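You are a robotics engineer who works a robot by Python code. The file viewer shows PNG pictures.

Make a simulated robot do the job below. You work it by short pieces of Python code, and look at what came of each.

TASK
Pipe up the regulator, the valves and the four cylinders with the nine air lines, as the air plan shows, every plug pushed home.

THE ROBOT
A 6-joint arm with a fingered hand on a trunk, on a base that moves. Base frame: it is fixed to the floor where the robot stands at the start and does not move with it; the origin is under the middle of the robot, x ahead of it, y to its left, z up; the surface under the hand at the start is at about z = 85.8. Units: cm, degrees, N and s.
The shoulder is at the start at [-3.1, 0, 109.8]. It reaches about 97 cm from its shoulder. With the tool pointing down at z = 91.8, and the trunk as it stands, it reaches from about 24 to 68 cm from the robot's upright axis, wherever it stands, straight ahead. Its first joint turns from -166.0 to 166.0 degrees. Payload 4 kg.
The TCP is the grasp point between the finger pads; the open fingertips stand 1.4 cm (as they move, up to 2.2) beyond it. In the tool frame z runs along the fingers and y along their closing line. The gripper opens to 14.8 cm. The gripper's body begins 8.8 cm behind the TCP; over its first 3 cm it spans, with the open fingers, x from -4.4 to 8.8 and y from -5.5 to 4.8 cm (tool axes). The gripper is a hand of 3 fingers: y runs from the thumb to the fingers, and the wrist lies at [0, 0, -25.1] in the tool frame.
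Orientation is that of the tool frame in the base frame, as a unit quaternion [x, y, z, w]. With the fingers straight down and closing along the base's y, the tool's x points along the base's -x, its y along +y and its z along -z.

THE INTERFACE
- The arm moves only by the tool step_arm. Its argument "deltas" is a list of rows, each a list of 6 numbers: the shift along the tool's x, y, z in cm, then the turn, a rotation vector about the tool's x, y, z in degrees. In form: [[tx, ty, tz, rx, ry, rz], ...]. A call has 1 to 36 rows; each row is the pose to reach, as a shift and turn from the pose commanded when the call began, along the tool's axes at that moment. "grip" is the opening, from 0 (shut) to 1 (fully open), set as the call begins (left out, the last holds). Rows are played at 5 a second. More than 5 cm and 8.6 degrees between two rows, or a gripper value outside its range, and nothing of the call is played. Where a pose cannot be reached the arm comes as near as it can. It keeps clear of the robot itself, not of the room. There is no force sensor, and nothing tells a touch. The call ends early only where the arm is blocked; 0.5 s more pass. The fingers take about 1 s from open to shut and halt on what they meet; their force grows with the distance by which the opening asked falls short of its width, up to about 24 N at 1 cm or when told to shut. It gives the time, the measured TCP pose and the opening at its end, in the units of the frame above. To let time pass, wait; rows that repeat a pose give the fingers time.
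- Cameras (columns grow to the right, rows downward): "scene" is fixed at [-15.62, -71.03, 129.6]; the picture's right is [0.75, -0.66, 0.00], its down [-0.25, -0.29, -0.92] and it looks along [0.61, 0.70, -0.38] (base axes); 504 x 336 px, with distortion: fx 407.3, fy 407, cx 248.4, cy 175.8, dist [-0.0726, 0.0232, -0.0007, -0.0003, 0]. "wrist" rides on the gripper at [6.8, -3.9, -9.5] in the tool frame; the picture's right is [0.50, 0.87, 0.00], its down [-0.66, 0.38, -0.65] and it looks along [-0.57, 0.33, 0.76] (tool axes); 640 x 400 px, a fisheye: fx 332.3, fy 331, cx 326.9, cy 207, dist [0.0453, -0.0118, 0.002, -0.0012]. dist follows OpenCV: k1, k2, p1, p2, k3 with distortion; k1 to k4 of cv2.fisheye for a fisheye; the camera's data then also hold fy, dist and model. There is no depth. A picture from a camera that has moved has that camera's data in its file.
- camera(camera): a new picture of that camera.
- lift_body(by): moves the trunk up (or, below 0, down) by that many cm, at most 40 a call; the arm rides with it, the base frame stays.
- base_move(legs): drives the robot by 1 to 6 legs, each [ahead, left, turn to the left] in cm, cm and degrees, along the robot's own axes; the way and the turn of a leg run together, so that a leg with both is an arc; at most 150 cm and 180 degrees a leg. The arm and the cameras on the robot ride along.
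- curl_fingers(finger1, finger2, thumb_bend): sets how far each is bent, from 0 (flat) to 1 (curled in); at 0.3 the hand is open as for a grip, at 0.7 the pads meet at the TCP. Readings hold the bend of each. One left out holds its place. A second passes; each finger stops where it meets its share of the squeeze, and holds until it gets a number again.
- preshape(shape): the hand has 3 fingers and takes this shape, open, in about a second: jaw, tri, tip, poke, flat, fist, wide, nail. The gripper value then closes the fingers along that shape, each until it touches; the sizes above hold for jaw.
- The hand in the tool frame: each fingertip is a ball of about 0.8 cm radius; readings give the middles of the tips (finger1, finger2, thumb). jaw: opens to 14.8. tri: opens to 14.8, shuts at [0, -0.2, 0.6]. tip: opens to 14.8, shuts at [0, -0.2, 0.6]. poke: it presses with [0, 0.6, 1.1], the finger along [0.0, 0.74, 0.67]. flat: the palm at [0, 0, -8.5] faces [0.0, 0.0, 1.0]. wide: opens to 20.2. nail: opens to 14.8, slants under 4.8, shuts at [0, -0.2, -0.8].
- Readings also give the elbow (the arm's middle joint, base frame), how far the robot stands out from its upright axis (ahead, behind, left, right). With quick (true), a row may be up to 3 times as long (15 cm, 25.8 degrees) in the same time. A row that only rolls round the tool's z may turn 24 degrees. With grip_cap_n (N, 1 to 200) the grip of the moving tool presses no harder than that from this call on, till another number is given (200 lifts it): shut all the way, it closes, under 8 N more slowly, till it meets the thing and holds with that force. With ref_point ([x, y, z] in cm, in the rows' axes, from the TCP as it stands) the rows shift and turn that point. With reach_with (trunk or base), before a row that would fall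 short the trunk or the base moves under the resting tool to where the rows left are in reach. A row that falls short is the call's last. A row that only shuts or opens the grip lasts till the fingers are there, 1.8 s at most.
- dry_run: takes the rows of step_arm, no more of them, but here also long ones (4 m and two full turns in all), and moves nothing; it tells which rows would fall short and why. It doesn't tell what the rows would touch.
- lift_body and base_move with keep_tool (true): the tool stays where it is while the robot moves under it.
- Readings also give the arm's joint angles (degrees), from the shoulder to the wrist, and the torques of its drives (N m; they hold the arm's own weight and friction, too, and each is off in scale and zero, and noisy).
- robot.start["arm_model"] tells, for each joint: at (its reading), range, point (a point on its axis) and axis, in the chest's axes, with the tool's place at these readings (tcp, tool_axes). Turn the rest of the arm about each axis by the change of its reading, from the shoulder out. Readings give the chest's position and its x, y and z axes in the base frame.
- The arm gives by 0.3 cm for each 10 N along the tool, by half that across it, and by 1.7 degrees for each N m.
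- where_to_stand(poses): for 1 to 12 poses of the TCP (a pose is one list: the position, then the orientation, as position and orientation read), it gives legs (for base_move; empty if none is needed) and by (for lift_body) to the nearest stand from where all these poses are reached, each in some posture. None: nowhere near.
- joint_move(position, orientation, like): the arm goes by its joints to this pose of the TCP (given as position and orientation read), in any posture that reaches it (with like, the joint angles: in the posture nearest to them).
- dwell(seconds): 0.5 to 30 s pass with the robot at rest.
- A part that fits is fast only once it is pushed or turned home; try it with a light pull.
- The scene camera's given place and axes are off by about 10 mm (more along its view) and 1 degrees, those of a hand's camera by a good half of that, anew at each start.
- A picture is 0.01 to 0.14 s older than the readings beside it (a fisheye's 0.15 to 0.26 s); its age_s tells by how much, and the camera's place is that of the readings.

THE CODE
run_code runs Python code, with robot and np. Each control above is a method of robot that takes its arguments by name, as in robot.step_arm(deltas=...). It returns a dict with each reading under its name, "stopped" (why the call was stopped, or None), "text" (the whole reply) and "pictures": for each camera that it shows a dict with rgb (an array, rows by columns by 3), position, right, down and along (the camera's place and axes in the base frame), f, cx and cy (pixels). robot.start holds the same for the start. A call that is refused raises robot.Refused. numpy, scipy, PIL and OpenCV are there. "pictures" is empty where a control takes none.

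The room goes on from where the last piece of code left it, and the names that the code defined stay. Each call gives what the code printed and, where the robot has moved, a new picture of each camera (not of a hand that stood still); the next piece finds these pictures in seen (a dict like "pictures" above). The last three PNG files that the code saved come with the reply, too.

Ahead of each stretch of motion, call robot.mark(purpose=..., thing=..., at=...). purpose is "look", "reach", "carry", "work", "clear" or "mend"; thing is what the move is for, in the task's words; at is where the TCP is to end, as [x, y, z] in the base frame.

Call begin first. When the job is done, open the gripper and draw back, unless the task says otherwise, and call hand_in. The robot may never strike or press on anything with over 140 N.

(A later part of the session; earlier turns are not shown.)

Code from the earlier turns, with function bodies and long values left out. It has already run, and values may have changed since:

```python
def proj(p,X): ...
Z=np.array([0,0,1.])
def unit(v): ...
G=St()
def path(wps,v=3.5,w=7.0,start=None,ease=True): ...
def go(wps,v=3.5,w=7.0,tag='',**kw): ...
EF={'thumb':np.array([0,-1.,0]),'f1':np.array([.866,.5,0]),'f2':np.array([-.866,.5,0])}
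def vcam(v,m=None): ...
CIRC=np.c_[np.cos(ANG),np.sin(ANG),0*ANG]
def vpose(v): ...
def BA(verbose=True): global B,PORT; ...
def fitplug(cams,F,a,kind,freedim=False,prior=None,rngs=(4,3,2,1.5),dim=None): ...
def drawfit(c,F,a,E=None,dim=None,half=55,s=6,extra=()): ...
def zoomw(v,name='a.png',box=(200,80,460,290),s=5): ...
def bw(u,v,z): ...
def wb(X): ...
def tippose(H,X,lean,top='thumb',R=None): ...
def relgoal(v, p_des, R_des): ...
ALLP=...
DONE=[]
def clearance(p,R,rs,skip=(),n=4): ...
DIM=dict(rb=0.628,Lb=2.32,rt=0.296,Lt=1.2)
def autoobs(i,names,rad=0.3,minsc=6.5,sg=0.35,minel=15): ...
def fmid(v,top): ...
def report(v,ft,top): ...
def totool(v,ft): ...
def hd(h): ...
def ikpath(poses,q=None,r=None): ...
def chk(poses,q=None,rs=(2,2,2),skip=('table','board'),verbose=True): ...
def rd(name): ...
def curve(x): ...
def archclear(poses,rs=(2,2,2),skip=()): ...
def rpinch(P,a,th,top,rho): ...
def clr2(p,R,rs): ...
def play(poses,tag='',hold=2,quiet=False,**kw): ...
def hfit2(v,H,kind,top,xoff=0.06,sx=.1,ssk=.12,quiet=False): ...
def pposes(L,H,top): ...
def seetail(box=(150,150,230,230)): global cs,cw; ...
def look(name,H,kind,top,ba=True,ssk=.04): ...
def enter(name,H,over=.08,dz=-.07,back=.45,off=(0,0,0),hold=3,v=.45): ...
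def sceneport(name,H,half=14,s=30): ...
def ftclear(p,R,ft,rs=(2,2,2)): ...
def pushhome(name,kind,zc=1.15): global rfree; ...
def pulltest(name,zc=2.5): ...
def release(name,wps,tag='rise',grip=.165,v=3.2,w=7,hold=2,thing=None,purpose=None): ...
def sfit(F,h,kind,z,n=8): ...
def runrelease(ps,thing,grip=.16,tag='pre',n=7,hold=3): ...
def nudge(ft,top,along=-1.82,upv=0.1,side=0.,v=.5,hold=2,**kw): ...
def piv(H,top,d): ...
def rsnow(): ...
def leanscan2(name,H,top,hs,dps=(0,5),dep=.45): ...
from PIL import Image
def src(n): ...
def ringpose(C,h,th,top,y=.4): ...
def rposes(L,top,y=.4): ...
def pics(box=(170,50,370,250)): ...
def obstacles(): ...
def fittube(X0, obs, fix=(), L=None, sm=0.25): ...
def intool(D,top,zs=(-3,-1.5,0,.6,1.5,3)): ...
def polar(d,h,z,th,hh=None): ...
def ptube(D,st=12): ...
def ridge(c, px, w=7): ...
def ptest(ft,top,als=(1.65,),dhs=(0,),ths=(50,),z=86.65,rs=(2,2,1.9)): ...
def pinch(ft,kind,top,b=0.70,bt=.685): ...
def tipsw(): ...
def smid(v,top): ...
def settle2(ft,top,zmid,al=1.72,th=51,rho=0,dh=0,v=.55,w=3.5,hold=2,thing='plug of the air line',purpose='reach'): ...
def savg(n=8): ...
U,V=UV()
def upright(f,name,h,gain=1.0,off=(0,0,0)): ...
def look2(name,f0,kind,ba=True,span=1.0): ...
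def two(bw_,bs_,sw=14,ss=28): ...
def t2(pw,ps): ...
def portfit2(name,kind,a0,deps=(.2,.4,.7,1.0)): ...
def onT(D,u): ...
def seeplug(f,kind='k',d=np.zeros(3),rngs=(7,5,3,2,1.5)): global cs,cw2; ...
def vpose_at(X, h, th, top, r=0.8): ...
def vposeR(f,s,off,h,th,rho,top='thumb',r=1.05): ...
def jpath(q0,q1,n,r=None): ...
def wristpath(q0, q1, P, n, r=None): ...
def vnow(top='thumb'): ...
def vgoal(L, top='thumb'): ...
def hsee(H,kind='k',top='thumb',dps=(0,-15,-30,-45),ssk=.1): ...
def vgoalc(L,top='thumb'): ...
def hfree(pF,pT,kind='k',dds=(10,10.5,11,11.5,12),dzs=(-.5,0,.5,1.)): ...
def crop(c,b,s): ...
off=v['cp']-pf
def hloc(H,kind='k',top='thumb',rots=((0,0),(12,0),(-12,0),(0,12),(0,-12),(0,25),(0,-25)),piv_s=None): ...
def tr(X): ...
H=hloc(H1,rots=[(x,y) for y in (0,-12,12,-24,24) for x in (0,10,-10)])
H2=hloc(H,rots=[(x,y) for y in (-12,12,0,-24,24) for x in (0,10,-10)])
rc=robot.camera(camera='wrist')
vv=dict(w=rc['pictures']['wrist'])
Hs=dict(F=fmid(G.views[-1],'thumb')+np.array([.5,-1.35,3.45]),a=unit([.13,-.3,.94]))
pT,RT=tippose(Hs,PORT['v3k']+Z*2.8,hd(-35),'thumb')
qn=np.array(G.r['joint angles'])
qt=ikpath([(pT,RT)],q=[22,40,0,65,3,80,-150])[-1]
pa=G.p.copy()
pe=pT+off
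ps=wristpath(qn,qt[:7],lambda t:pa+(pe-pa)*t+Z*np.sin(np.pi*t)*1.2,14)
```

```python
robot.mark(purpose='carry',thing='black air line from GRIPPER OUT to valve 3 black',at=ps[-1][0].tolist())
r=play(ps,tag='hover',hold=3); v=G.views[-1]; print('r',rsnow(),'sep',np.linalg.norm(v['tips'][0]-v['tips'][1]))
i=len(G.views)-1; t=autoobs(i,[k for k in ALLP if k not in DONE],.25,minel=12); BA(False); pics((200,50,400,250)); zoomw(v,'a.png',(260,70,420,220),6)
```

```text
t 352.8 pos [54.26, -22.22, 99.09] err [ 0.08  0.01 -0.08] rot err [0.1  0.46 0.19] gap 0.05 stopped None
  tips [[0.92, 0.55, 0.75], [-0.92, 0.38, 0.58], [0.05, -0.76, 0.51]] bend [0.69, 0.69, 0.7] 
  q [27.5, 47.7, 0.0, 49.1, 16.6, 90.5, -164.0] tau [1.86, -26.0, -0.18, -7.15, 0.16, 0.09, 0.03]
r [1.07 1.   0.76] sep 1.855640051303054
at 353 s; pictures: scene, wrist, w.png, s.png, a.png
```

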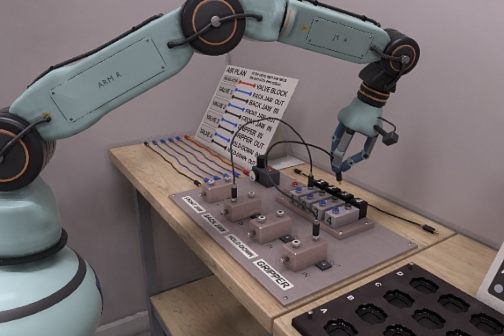

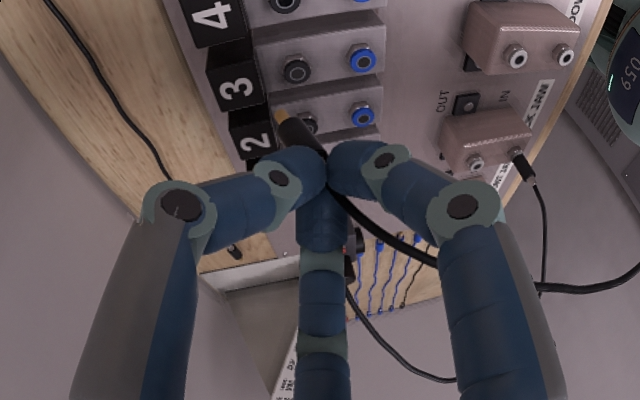

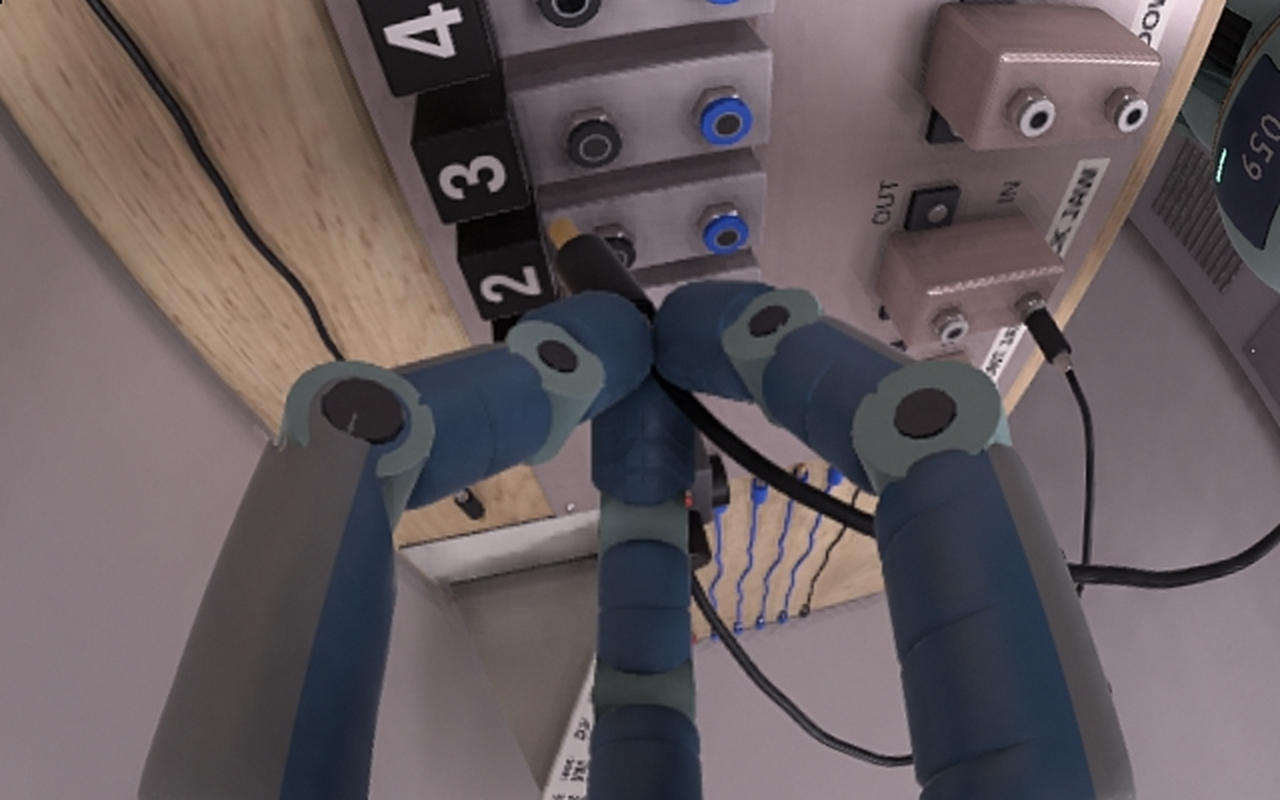

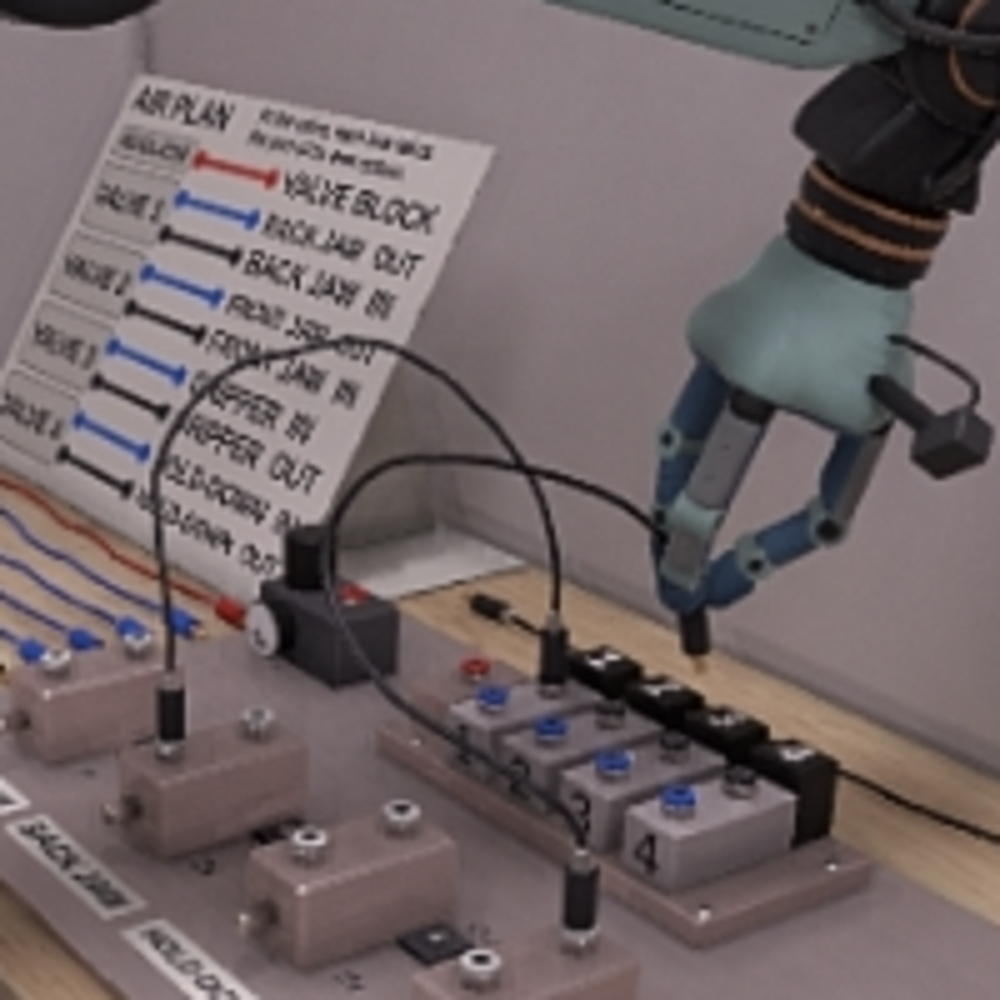

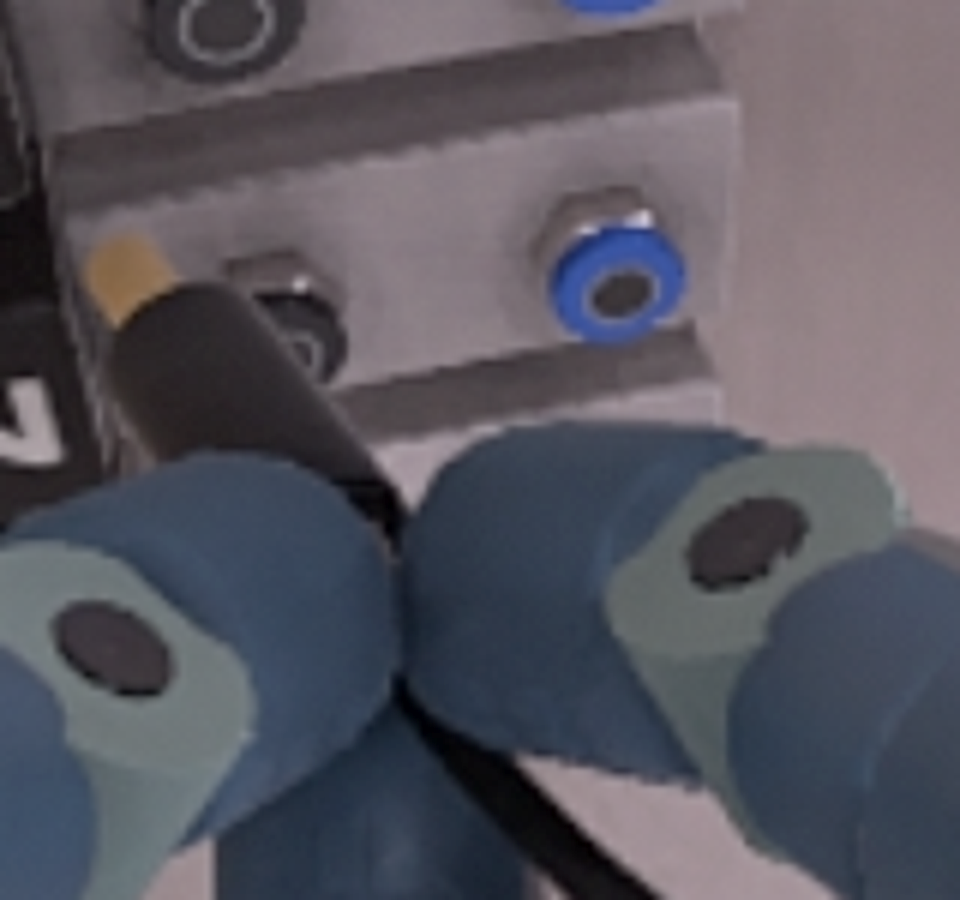

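```python
v=G.views[-1]; p,R=vpose(v); cs=savg(10); cw2=vcam(v)
H3=hloc(H2,rots=[(x,y) for y in (0,-8,8) for x in (0,-10,10,-20,20)])
f=dict(F=p+R.apply(H3['F']),a=R.apply(H3['a'])); print('wrist only: tip-port',wb(f['F']+f['a']*1.2-PORT['v3k']),wb(f['a']))
f=fitplug([cw2,cs],f['F'],f['a'],'k',rngs=(4,3,2,1.5)); print('both: tip-port',wb(f['F']+f['a']*1.2-PORT['v3k']),wb(f['a']),f['n'],f['rms'],report(v,totool(v,f),'thumb'))
Image.fromarray(np.hstack([drawfit(cs,f['F'],f['a'],f['E'][1],None,20,18,extra=[PORT['v3k']]),drawfit(cw2,f['F'],f['a'],f['E'][0],None,60,6,extra=[PORT['v3k']])])).save('b.png')
```

```text
F [-0.59 -1.51  4.82] a [-0.07 -0.53  0.85] phi 31.8 skew -4.1 | along -4.60 up 0.51 side -0.26 n [36] rms 0.47 | world [ 57.88 -11.85  94.19] [ 0.31  0.01 -0.95]
 s 4.64 dist 1.24; s 4.56 dist 0.91; s 4.09 dist 1.67;
wrist only: tip-port [1.34 0.71 2.16] [ 0.31  0.01 -0.95]
both: tip-port [1.31 0.61 2.29] [ 0.29  0.03 -0.96] [37, 2] 0.7933544129962539 phi 30.7 skew -4.4 | along -4.46 up 0.33 side -0.17 n [37, 2] rms 0.79
at 353 s; pictures: a.png, b.png
```

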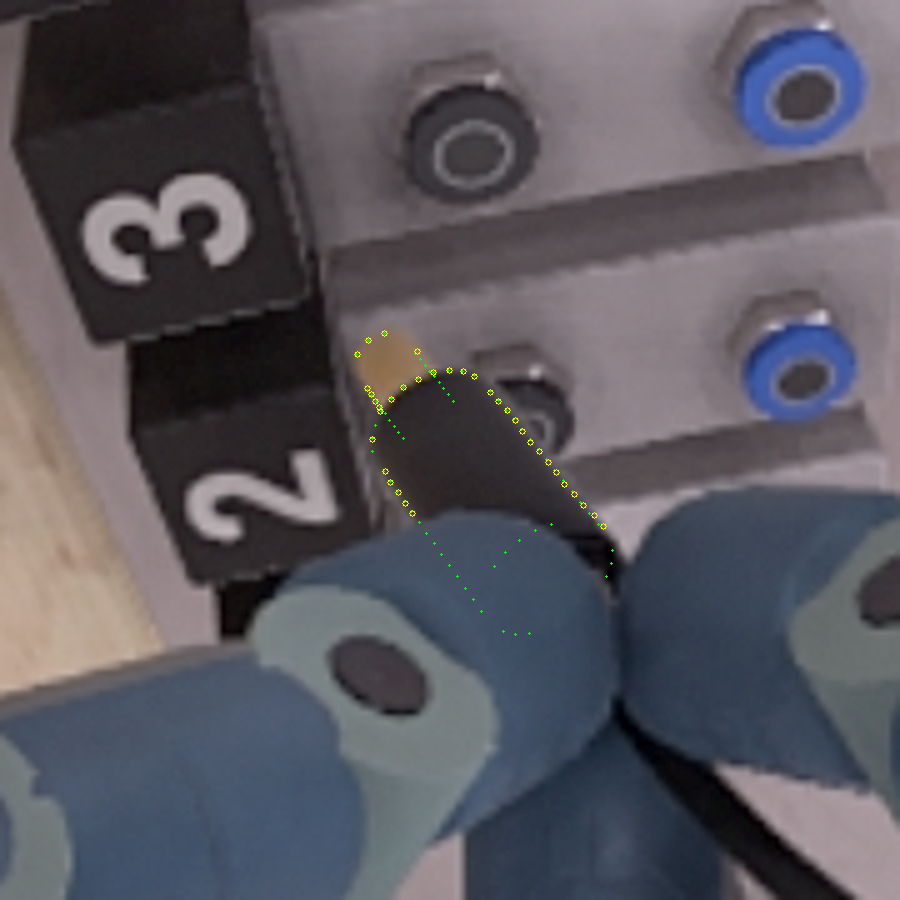

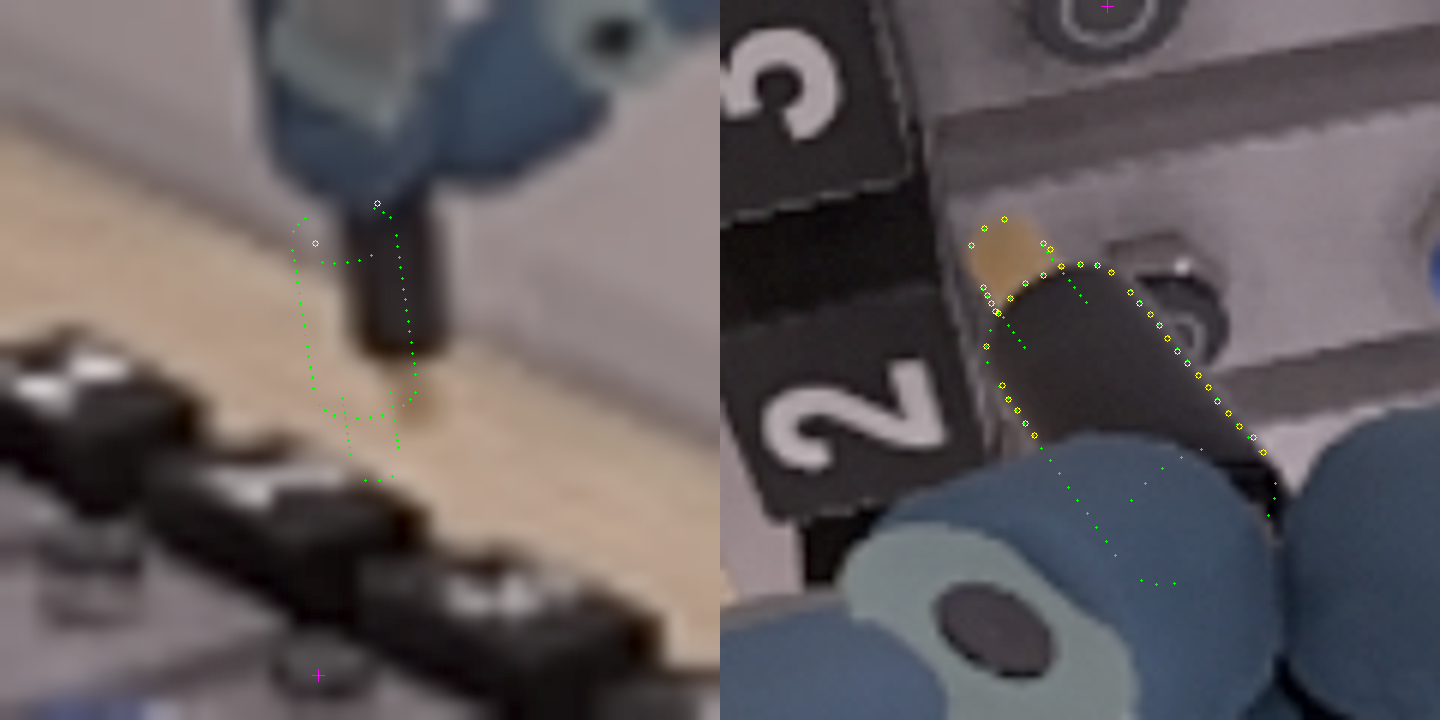

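```python
def fit2(f,kind='k',ds=(-1.2,-.8,-.4,0,.4),name=None,new=True):
    global cs,cw2
    v=G.views[-1]; cw2=vcam(v)
    if new: cs=savg(10)
    best=None; d=unit(f['F']-cw2['position'])
    for s in ds:
        g=fitplug([cw2,cs],f['F']+d*s,f['a'],kind,rngs=(4,3,2,1.5)); sc=(g['n'][0]+2*g['n'][1])/(.5+g['rms'])
        if best is None or sc>best[0]: best=(sc,g)
    f=best[1]; ex=[PORT[name]+CIRC[j]*.3 for j in range(0,36,4)] if name else []
    if name: print('tip-port',wb(f['F']+f['a']*1.2-PORT[name]),end=' ')
    print('axis',wb(f['a']),'tilt %.1f'%np.degrees(np.arccos(-f['a'][2])),report(v,totool(v,f),'thumb'))
    Image.fromarray(np.hstack([drawfit(cs,f['F'],f['a'],f['E'][1],None,20,18,extra=ex),drawfit(cw2,f['F'],f['a'],f['E'][0],None,45,8,extra=ex)])).save('a.png'); return f
f=fit2(f,name='v3k',new=False); H=totool(G.views[-1],f); print(H['F'],H['a'])
for L in (-35,-50,-65,-80):
    pT,RT=tippose(H,PORT['v3k']-Z*1.2,hd(L),'thumb'); print(L,clearance(pT,RT,(1,1,.8),n=3,skip=('c_v3k',)),np.round(ikpath(path([(pT,RT)]))[-1]))
```

```text
tip-port [1.27 0.07 2.95] axis [ 0.27  0.04 -0.96] tilt 16.1 phi 29.2 skew -4.4 | along -3.80 up -0.25 side 0.15 n [38, 29] rms 1.11
[-0.14 -1.61  3.87] [-0.08 -0.49  0.87]
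-35 [(-1.07, 'wrist', 'wall'), (2.35, 'th.2', 'sol3'), (2.48, 'th.1', 'sol4')] [  24.   76.    0.    1.   10.  123. -158.    2.]
-50 [(0.69, 'wrist', 'wall'), (2.35, 'th.1', 'sol4'), (2.37, 'th.2', 'sol3')] [  26.   74.    0.    5.   17.  119. -144.    1.]
-65 [(2.34, 'th.1', 'sol4'), (2.46, 'th.2', 'sol3'), (2.57, 'th.1', 'c_v4k')] [  29.   62.    0.   30.   21.  104. -135.    0.]
-80 [(2.37, 'th.1', 'c_v4k'), (2.46, 'th.1', 'sol4'), (2.64, 'th.2', 'sol3')] [  31.   54.    0.   46.   26.   93. -127.    0.]
at 353 s; pictures: a.png
```

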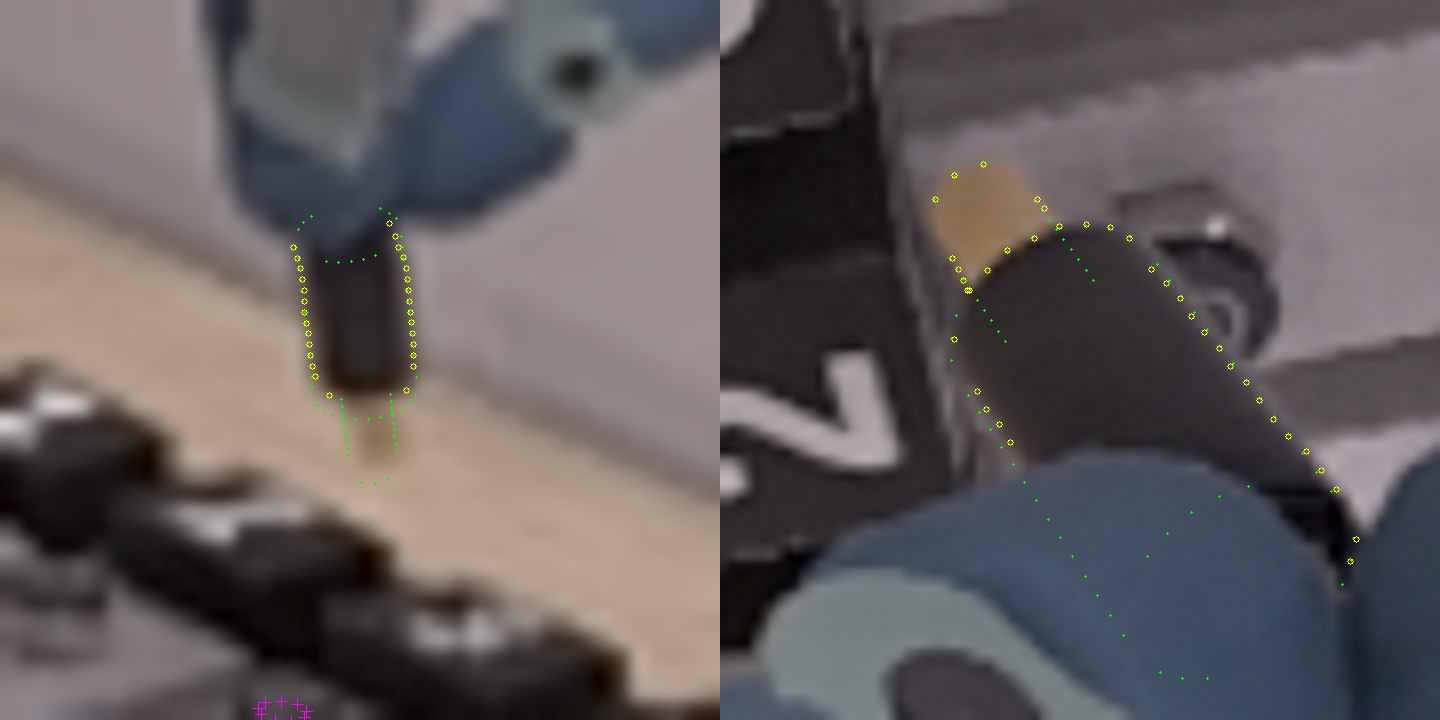

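```python
pT,RT=tippose(H,PORT['v3k']+Z*1.3,hd(-75),'thumb'); pg,Rg=relgoal(G.views[-1],pT,RT)
def tippath(H,wps,v=1.0,w=5.):
    # path() for the plug's tip instead of the TCP
    t=H['F']+H['a']*DIM['Lt']; ps=path([(p+R.apply(t),R) for p,R in wps],v=v,w=w,start=(G.p+G.R.apply(t),G.R))
    return [(p-R.apply(t),R) for p,R in ps]
ps=tippath(H,[(pg,Rg)],v=.6,w=5); Q=chk(ps,rs=(1,1,.8)); print(archclear(ps))
robot.mark(purpose='carry',thing='black air line to valve 3 black',at=pg.tolist())
r=play(ps,tag='hover',hold=3); v=G.views[-1]
i=len(G.views)-1; t=autoobs(i,[k for k in ALLP if k not in DONE],.25,minel=12); BA(False)
p,R=vpose(v); f=fit2(dict(F=p+R.apply(H['F']),a=R.apply(H['a'])),name='v3k',ds=(-.4,0,.4)); pics((200,50,400,250))
```

```text
rows 9 end q [  30.   55.    0.   40.   24.   98. -129.] min margin [134.  63.  99.  38. 140.  17.  10.] min q6 91 max step 4 err 0.02 clear ((4.94, 'th.1', 'c_v4k'), 8)
[(5.4, 'f2.1', 'K1', 0)]
t 355.4 pos [54.31, -22.43, 97.51] err [ 0.11 -0.1  -0.09] rot err [ 0.06  0.01 -0.03] gap 0.05 stopped None
  tips [[0.92, 0.55, 0.75], [-0.92, 0.38, 0.58], [0.07, -0.83, 0.49]] bend [0.69, 0.69, 0.7] 
  q [30.3, 54.9, 0.0, 40.6, 24.4, 98.3, -128.5] tau [2.11, -26.94, 0.13, -6.72, 0.3, 0.3, 0.04]
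tip-port [ 0.42 -0.12  1.27] axis [ 0.06 -0.02 -1.  ] tilt 3.6 phi 30.7 skew -7.2 | along -3.82 up -0.20 side 0.07 n [31, 24] rms 0.69
at 355 s; pictures: scene, wrist, a.png, w.png, s.png
```

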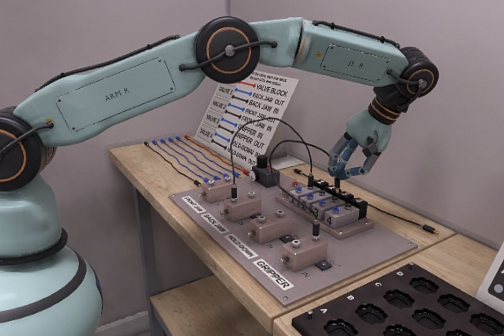

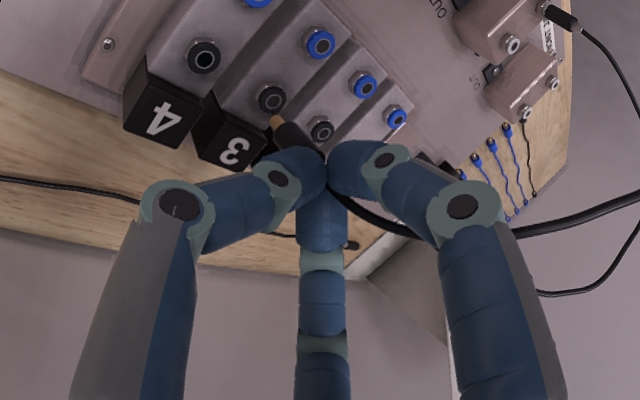

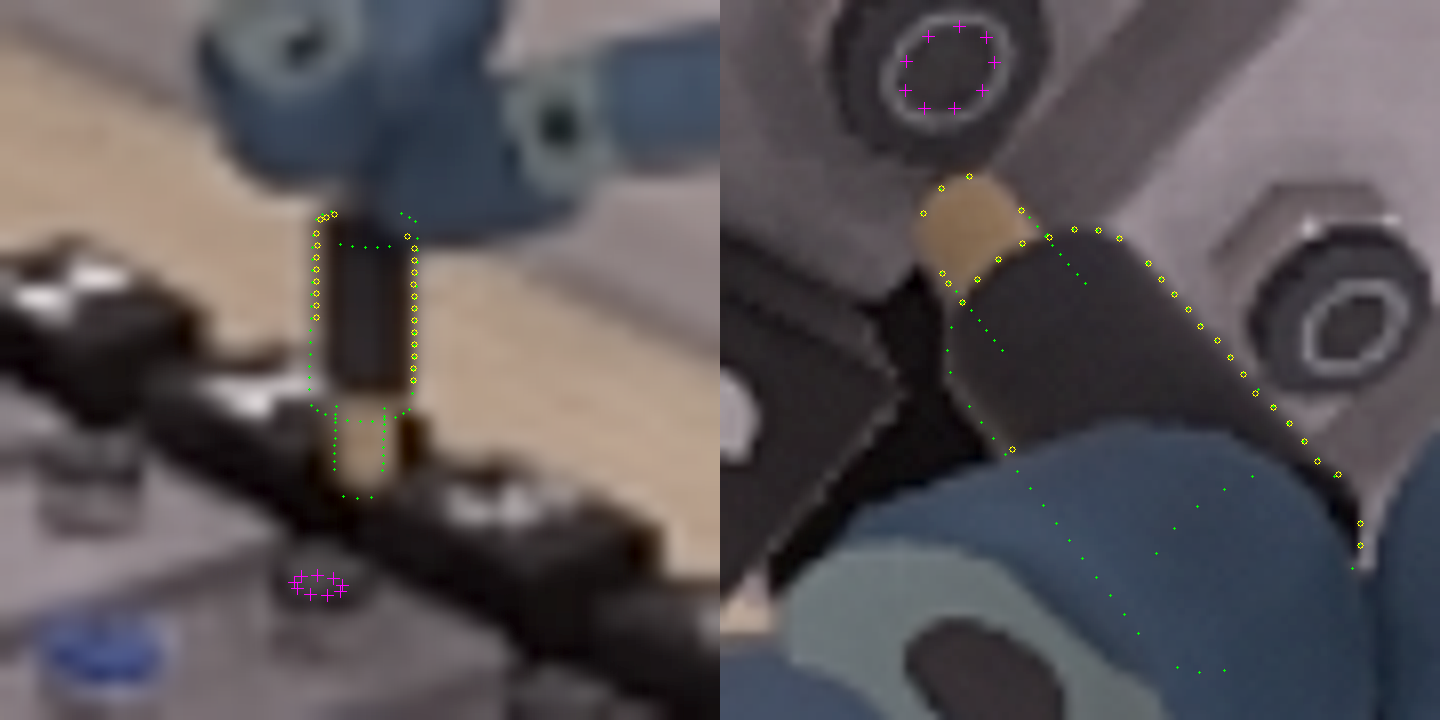

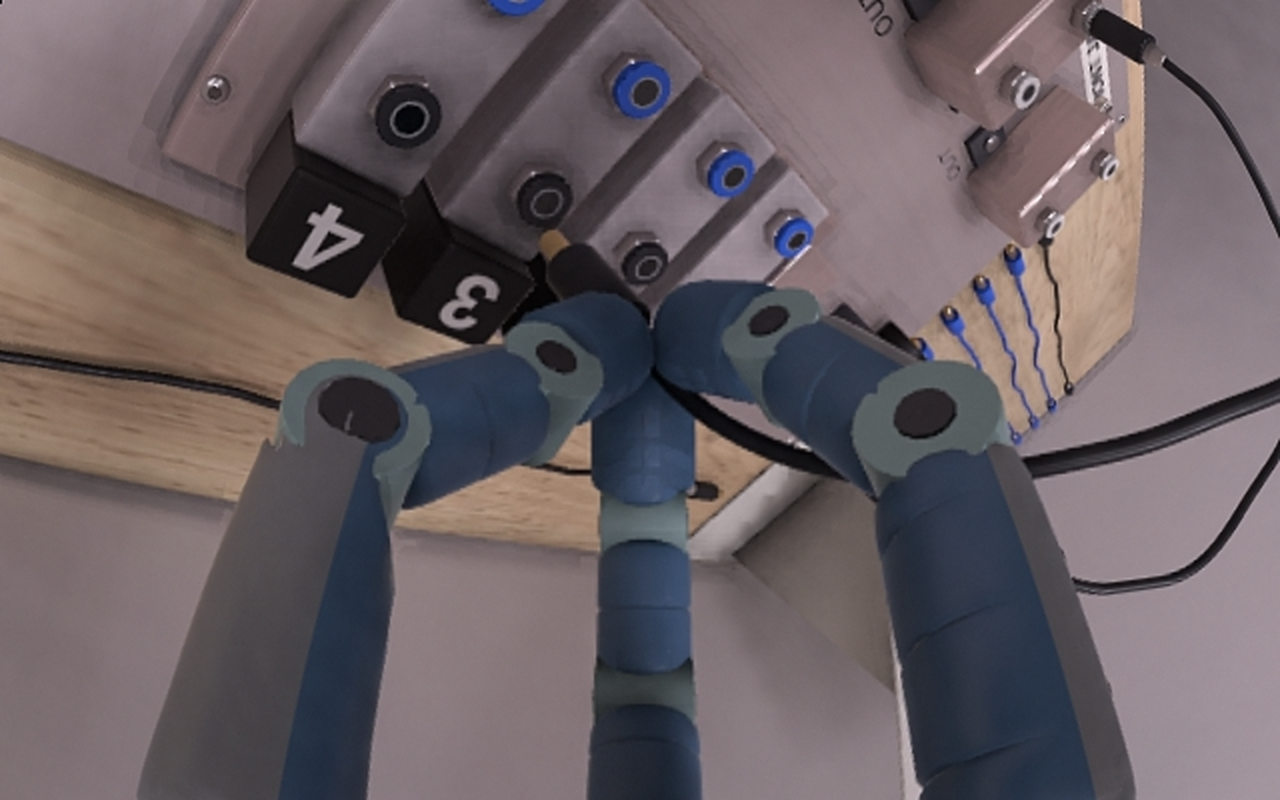

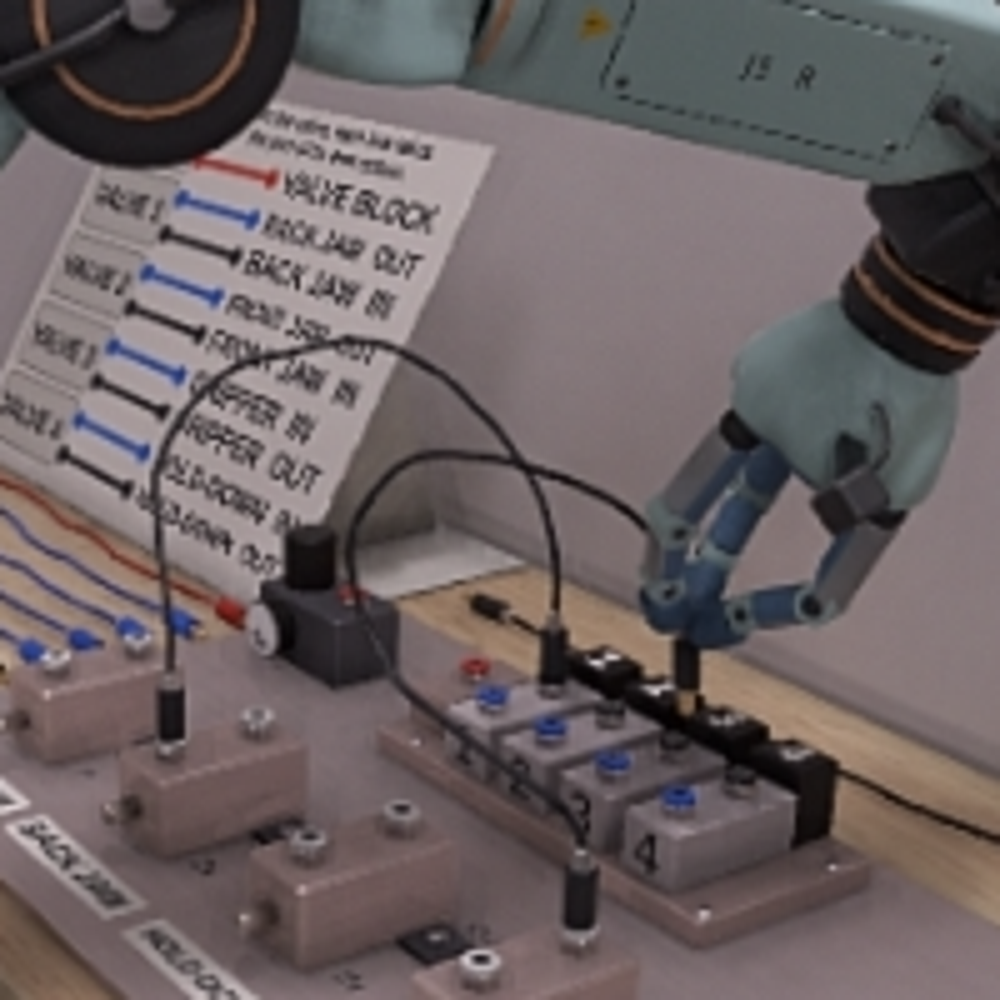

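```python
H=totool(G.views[-1],f); d=PORT['v3k']+Z*.35-(f['F']+f['a']*1.2)
r=go([(G.p+d*[1,1,.6],G.R),(G.p+d,G.R)],v=.5,tag='mouth',hold=3); v=G.views[-1]
i=len(G.views)-1; t=autoobs(i,[k for k in ALLP if k not in DONE+['v3k']],.25,minel=12); BA(False)
p,R=vpose(v); f=fit2(dict(F=p+R.apply(H['F']),a=R.apply(H['a'])),name='v3k',ds=(-.3,0,.3))
uv=proj(cw2,PORT['v3k']).round().astype(int); us=proj(cs,PORT['v3k']).round().astype(int)
Image.fromarray(np.hstack([crop(cw2,(uv[0]-22,uv[1]-20,uv[0]+26,uv[1]+28),16),crop(cs,(us[0]-12,us[1]-16,us[0]+12,us[1]+8),32)])).save('b.png')
```

```text
t 356.9 pos [53.89, -22.25, 96.71] err [ 0.08 -0.1   0.03] rot err [ 0.06  0.01 -0.03] gap 0.05 stopped None
  tips [[0.92, 0.55, 0.75], [-0.92, 0.38, 0.58], [0.07, -0.83, 0.49]] bend [0.69, 0.69, 0.7] 
  q [30.3, 53.9, 0.0, 44.1, 24.2, 95.9, -129.6] tau [2.1, -26.52, -0.37, -6.87, 0.35, 0.26, 0.07]
tip-port [-0.09  0.01  0.34] axis [ 0.04 -0.03 -1.  ] tilt 2.9 phi 30.9 skew -6.1 | along -3.85 up -0.17 side 0.01 n [38, 23] rms 0.93
at 357 s; pictures: scene, wrist, a.png, b.png
```

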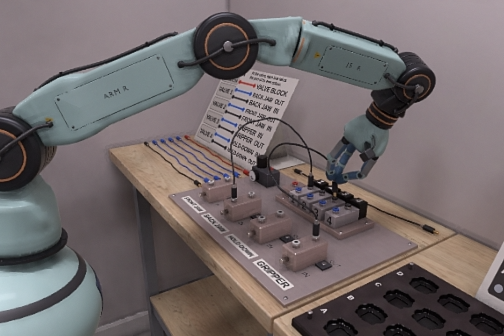

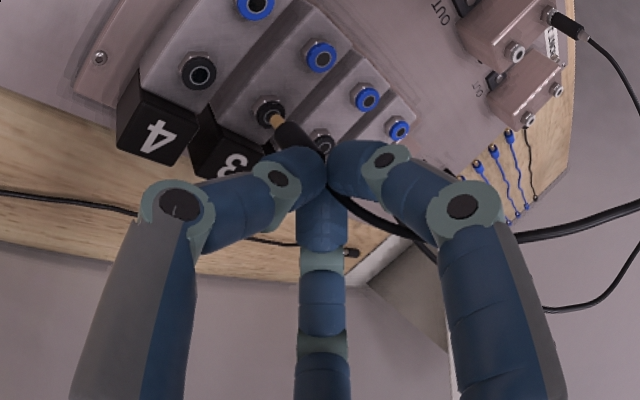

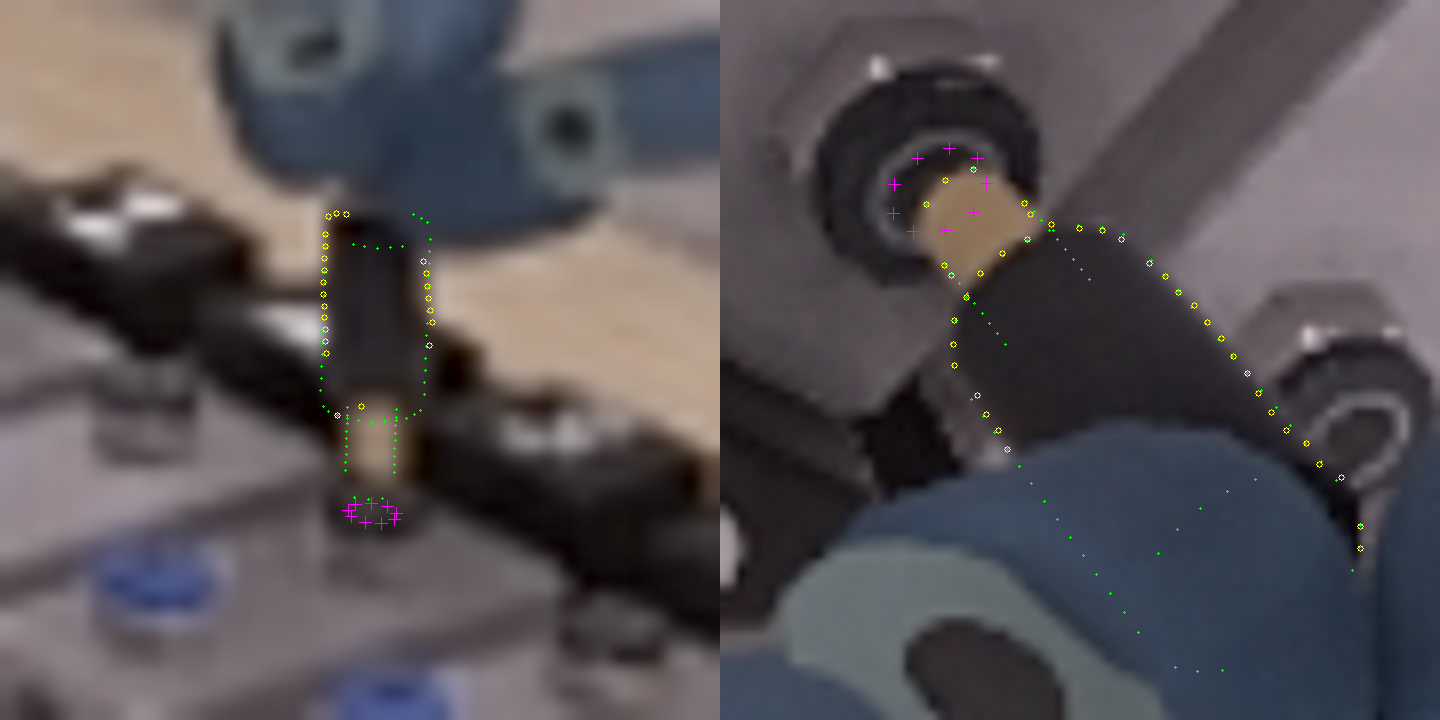

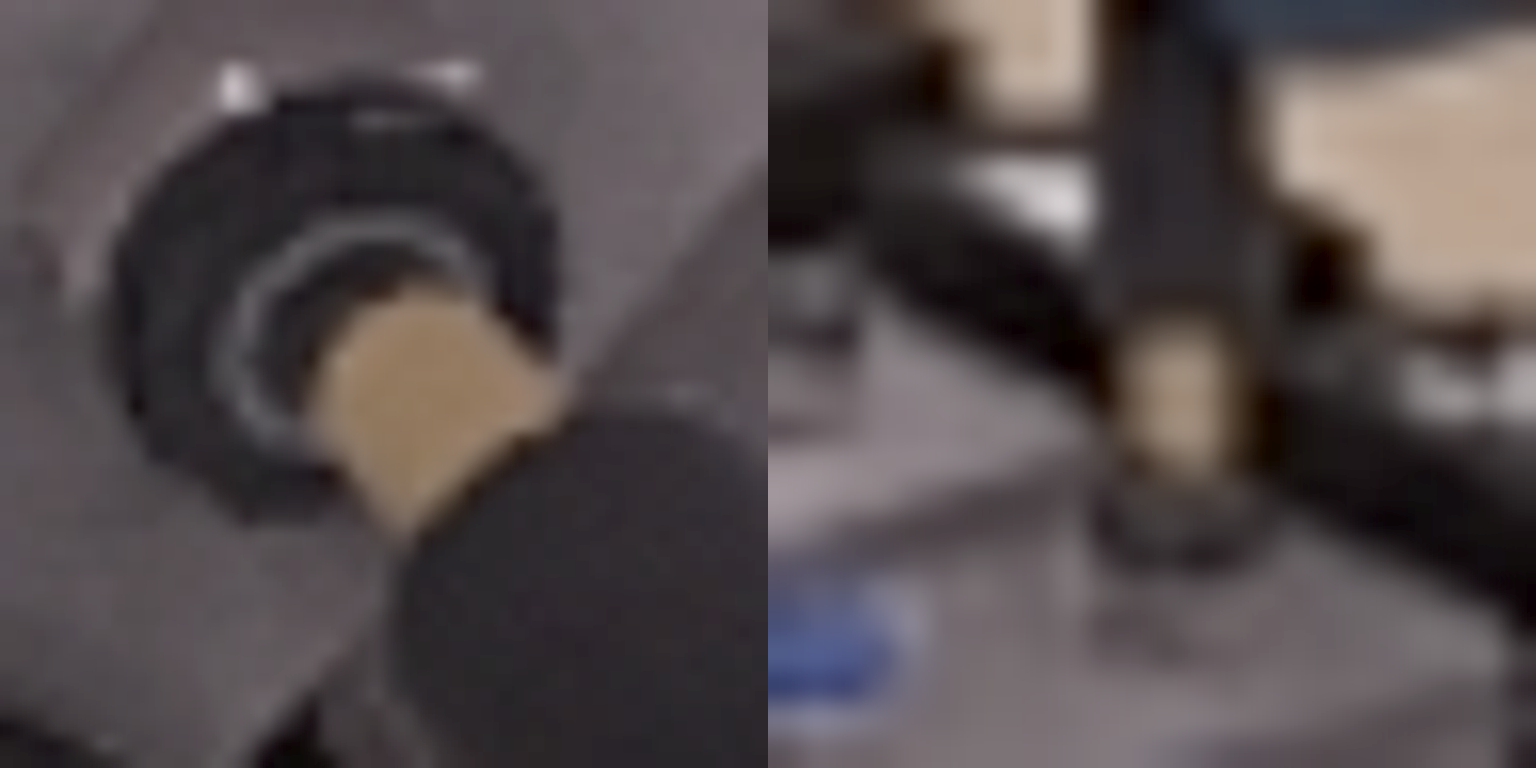

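```python
rfree=G.r; p0=G.p.copy(); H=totool(G.views[-1],f)
robot.mark(purpose='work',thing='press the black plug into valve 3 black',at=(p0-Z*1.0).tolist())
r=play([(p0+bw(.04,0,-.2),G.R),(p0+bw(.06,0,-.42),G.R),(p0+bw(.12,-.04,-.68),G.R),(p0+bw(.2,-.1,-.95),G.R)],tag='enter',hold=2); rd('v3k')
def port2(name,kind='k',a0=None):
    global cs,cw2
    i=len(G.views)-1; t=autoobs(i,[k for k in ALLP if k not in DONE+[name]],.25,minel=12); BA(False)
    f=portfit2(name,kind,-Z if a0 is None else a0); cw2=vcam(G.views[-1]); cs=savg(8)
    print(report(G.views[-1],totool(G.views[-1],f),'thumb'))
    uv=proj(cw2,PORT[name]).round().astype(int); us=proj(cs,PORT[name]).round().astype(int)
    Image.fromarray(np.hstack([crop(cw2,(uv[0]-30,uv[1]-24,uv[0]+50,uv[1]+56),10),crop(cs,(us[0]-16,us[1]-32,us[0]+24,us[1]+8),20)])).save('b.png'); return f
f=port2('v3k')
```

```text
t 358.6 pos [53.94, -22.39, 95.79] err [-0.05 -0.11  0.06] rot err [ 0.06  0.01 -0.03] gap 0.12 stopped None
  tips [[0.92, 0.55, 0.75], [-0.9, 0.42, 0.67], [0.0, -0.9, 0.62]] bend [0.69, 0.69, 0.69] 
  q [30.3, 55.0, 0.0, 43.5, 24.3, 95.5, -129.8] tau [1.89, -24.61, -0.06, -6.22, 0.01, -0.03, 0.03]
  cmd 4.84 TCP over port 4.90 force [0.05 0.26 3.13]
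depth 1.31 axis [ 0.04 -0.07 -1.  ] tilt 4.7 [35, 16] 0.92
phi 33.4 skew -5.0 | along -4.59 up 0.07 side -0.03 n [35, 16] rms 0.92
at 359 s; pictures: scene, wrist, a.png, b.png
```

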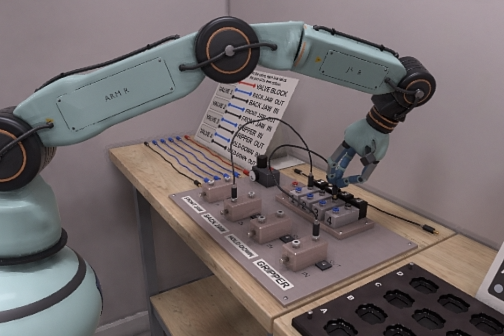

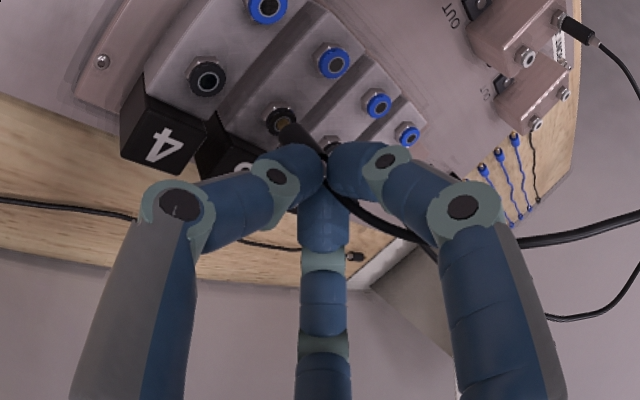

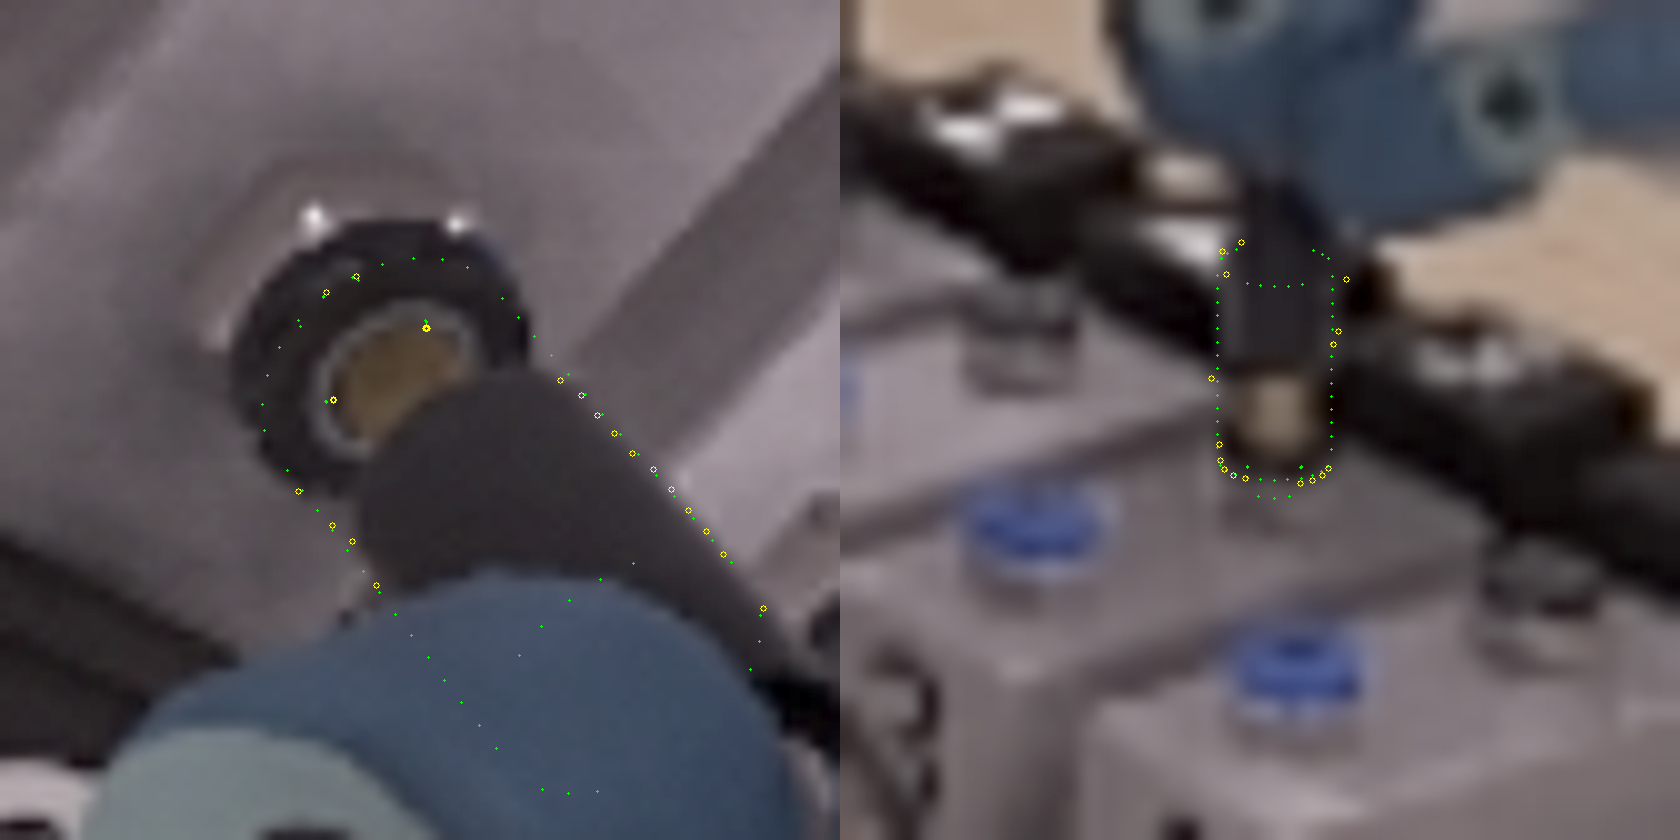

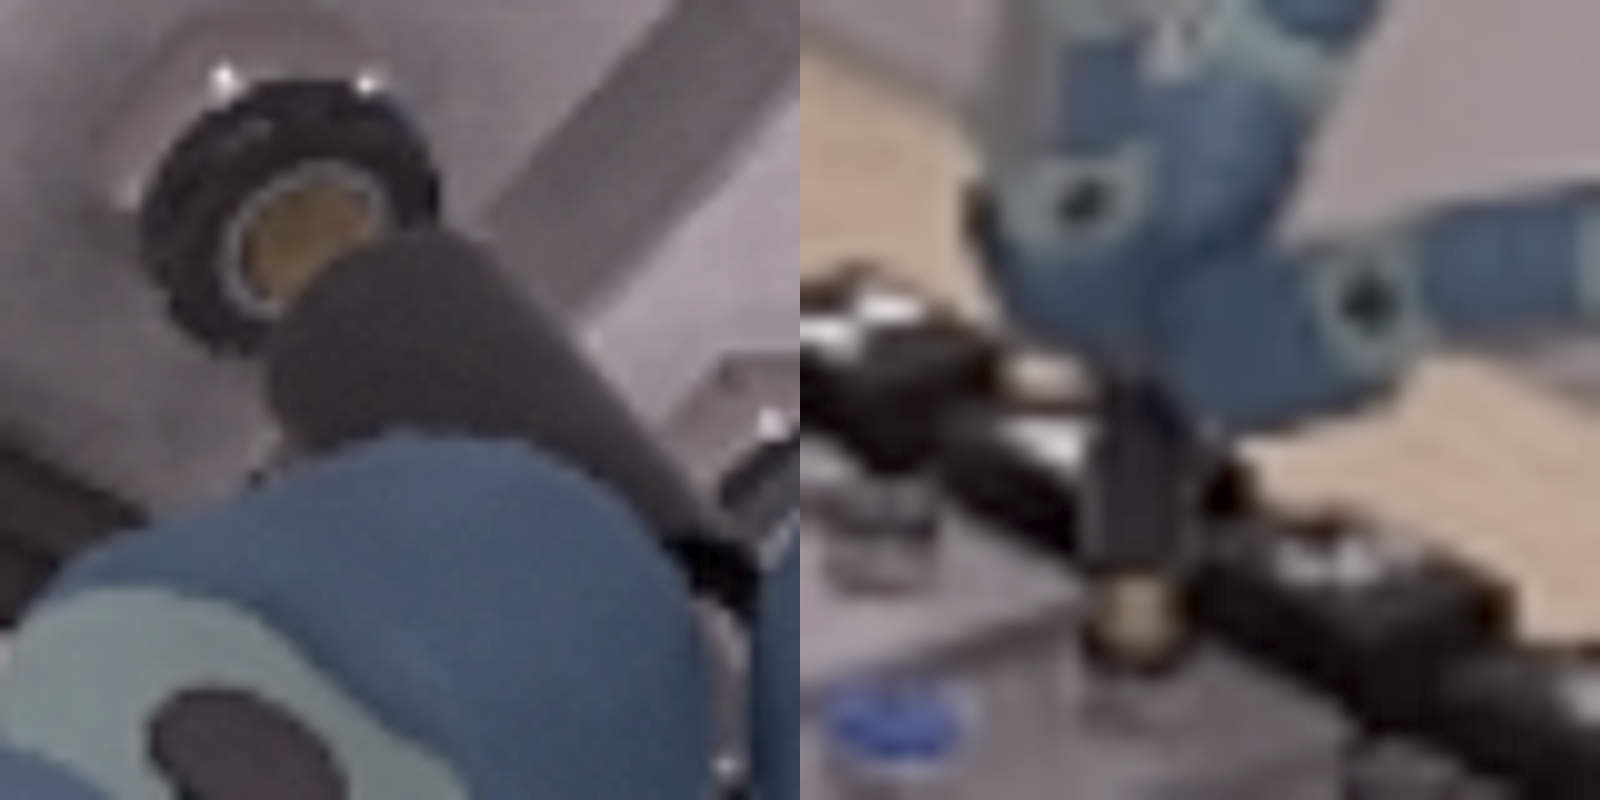

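```python
p0=G.p.copy()
r=play([(p0+bw(.02,-.03,-.2*k),G.R) for k in (1,2,3)],tag='push',hold=2); rd('v3k')
def portcrop(name):
    global cs,cw2
    cw2=vcam(G.views[-1]); cs=savg(8); uv=proj(cw2,PORT[name]).round().astype(int); us=proj(cs,PORT[name]).round().astype(int)
    Image.fromarray(np.hstack([crop(cw2,(uv[0]-30,uv[1]-24,uv[0]+50,uv[1]+56),10),crop(cs,(us[0]-16,us[1]-32,us[0]+24,us[1]+8),20)])).save('b.png')
portcrop('v3k')
```

```text
t 359.9 pos [53.97, -22.44, 95.48] err [-0.04 -0.13  0.35] rot err [ 0.07 -0.1  -0.06] gap 0.01 stopped None
  tips [[0.9, 0.43, 0.73], [-0.7, 0.39, 0.66], [0.0, -0.85, 0.62]] bend [0.69, 0.69, 0.7] 
  q [30.3, 55.3, 0.0, 43.4, 24.3, 95.2, -129.9] tau [1.74, -20.99, -0.05, -4.53, -0.49, -0.45, 0.06]
  cmd 4.24 TCP over port 4.59 force [0.54 0.15 9.03]
at 360 s; pictures: scene, wrist, b.png
```

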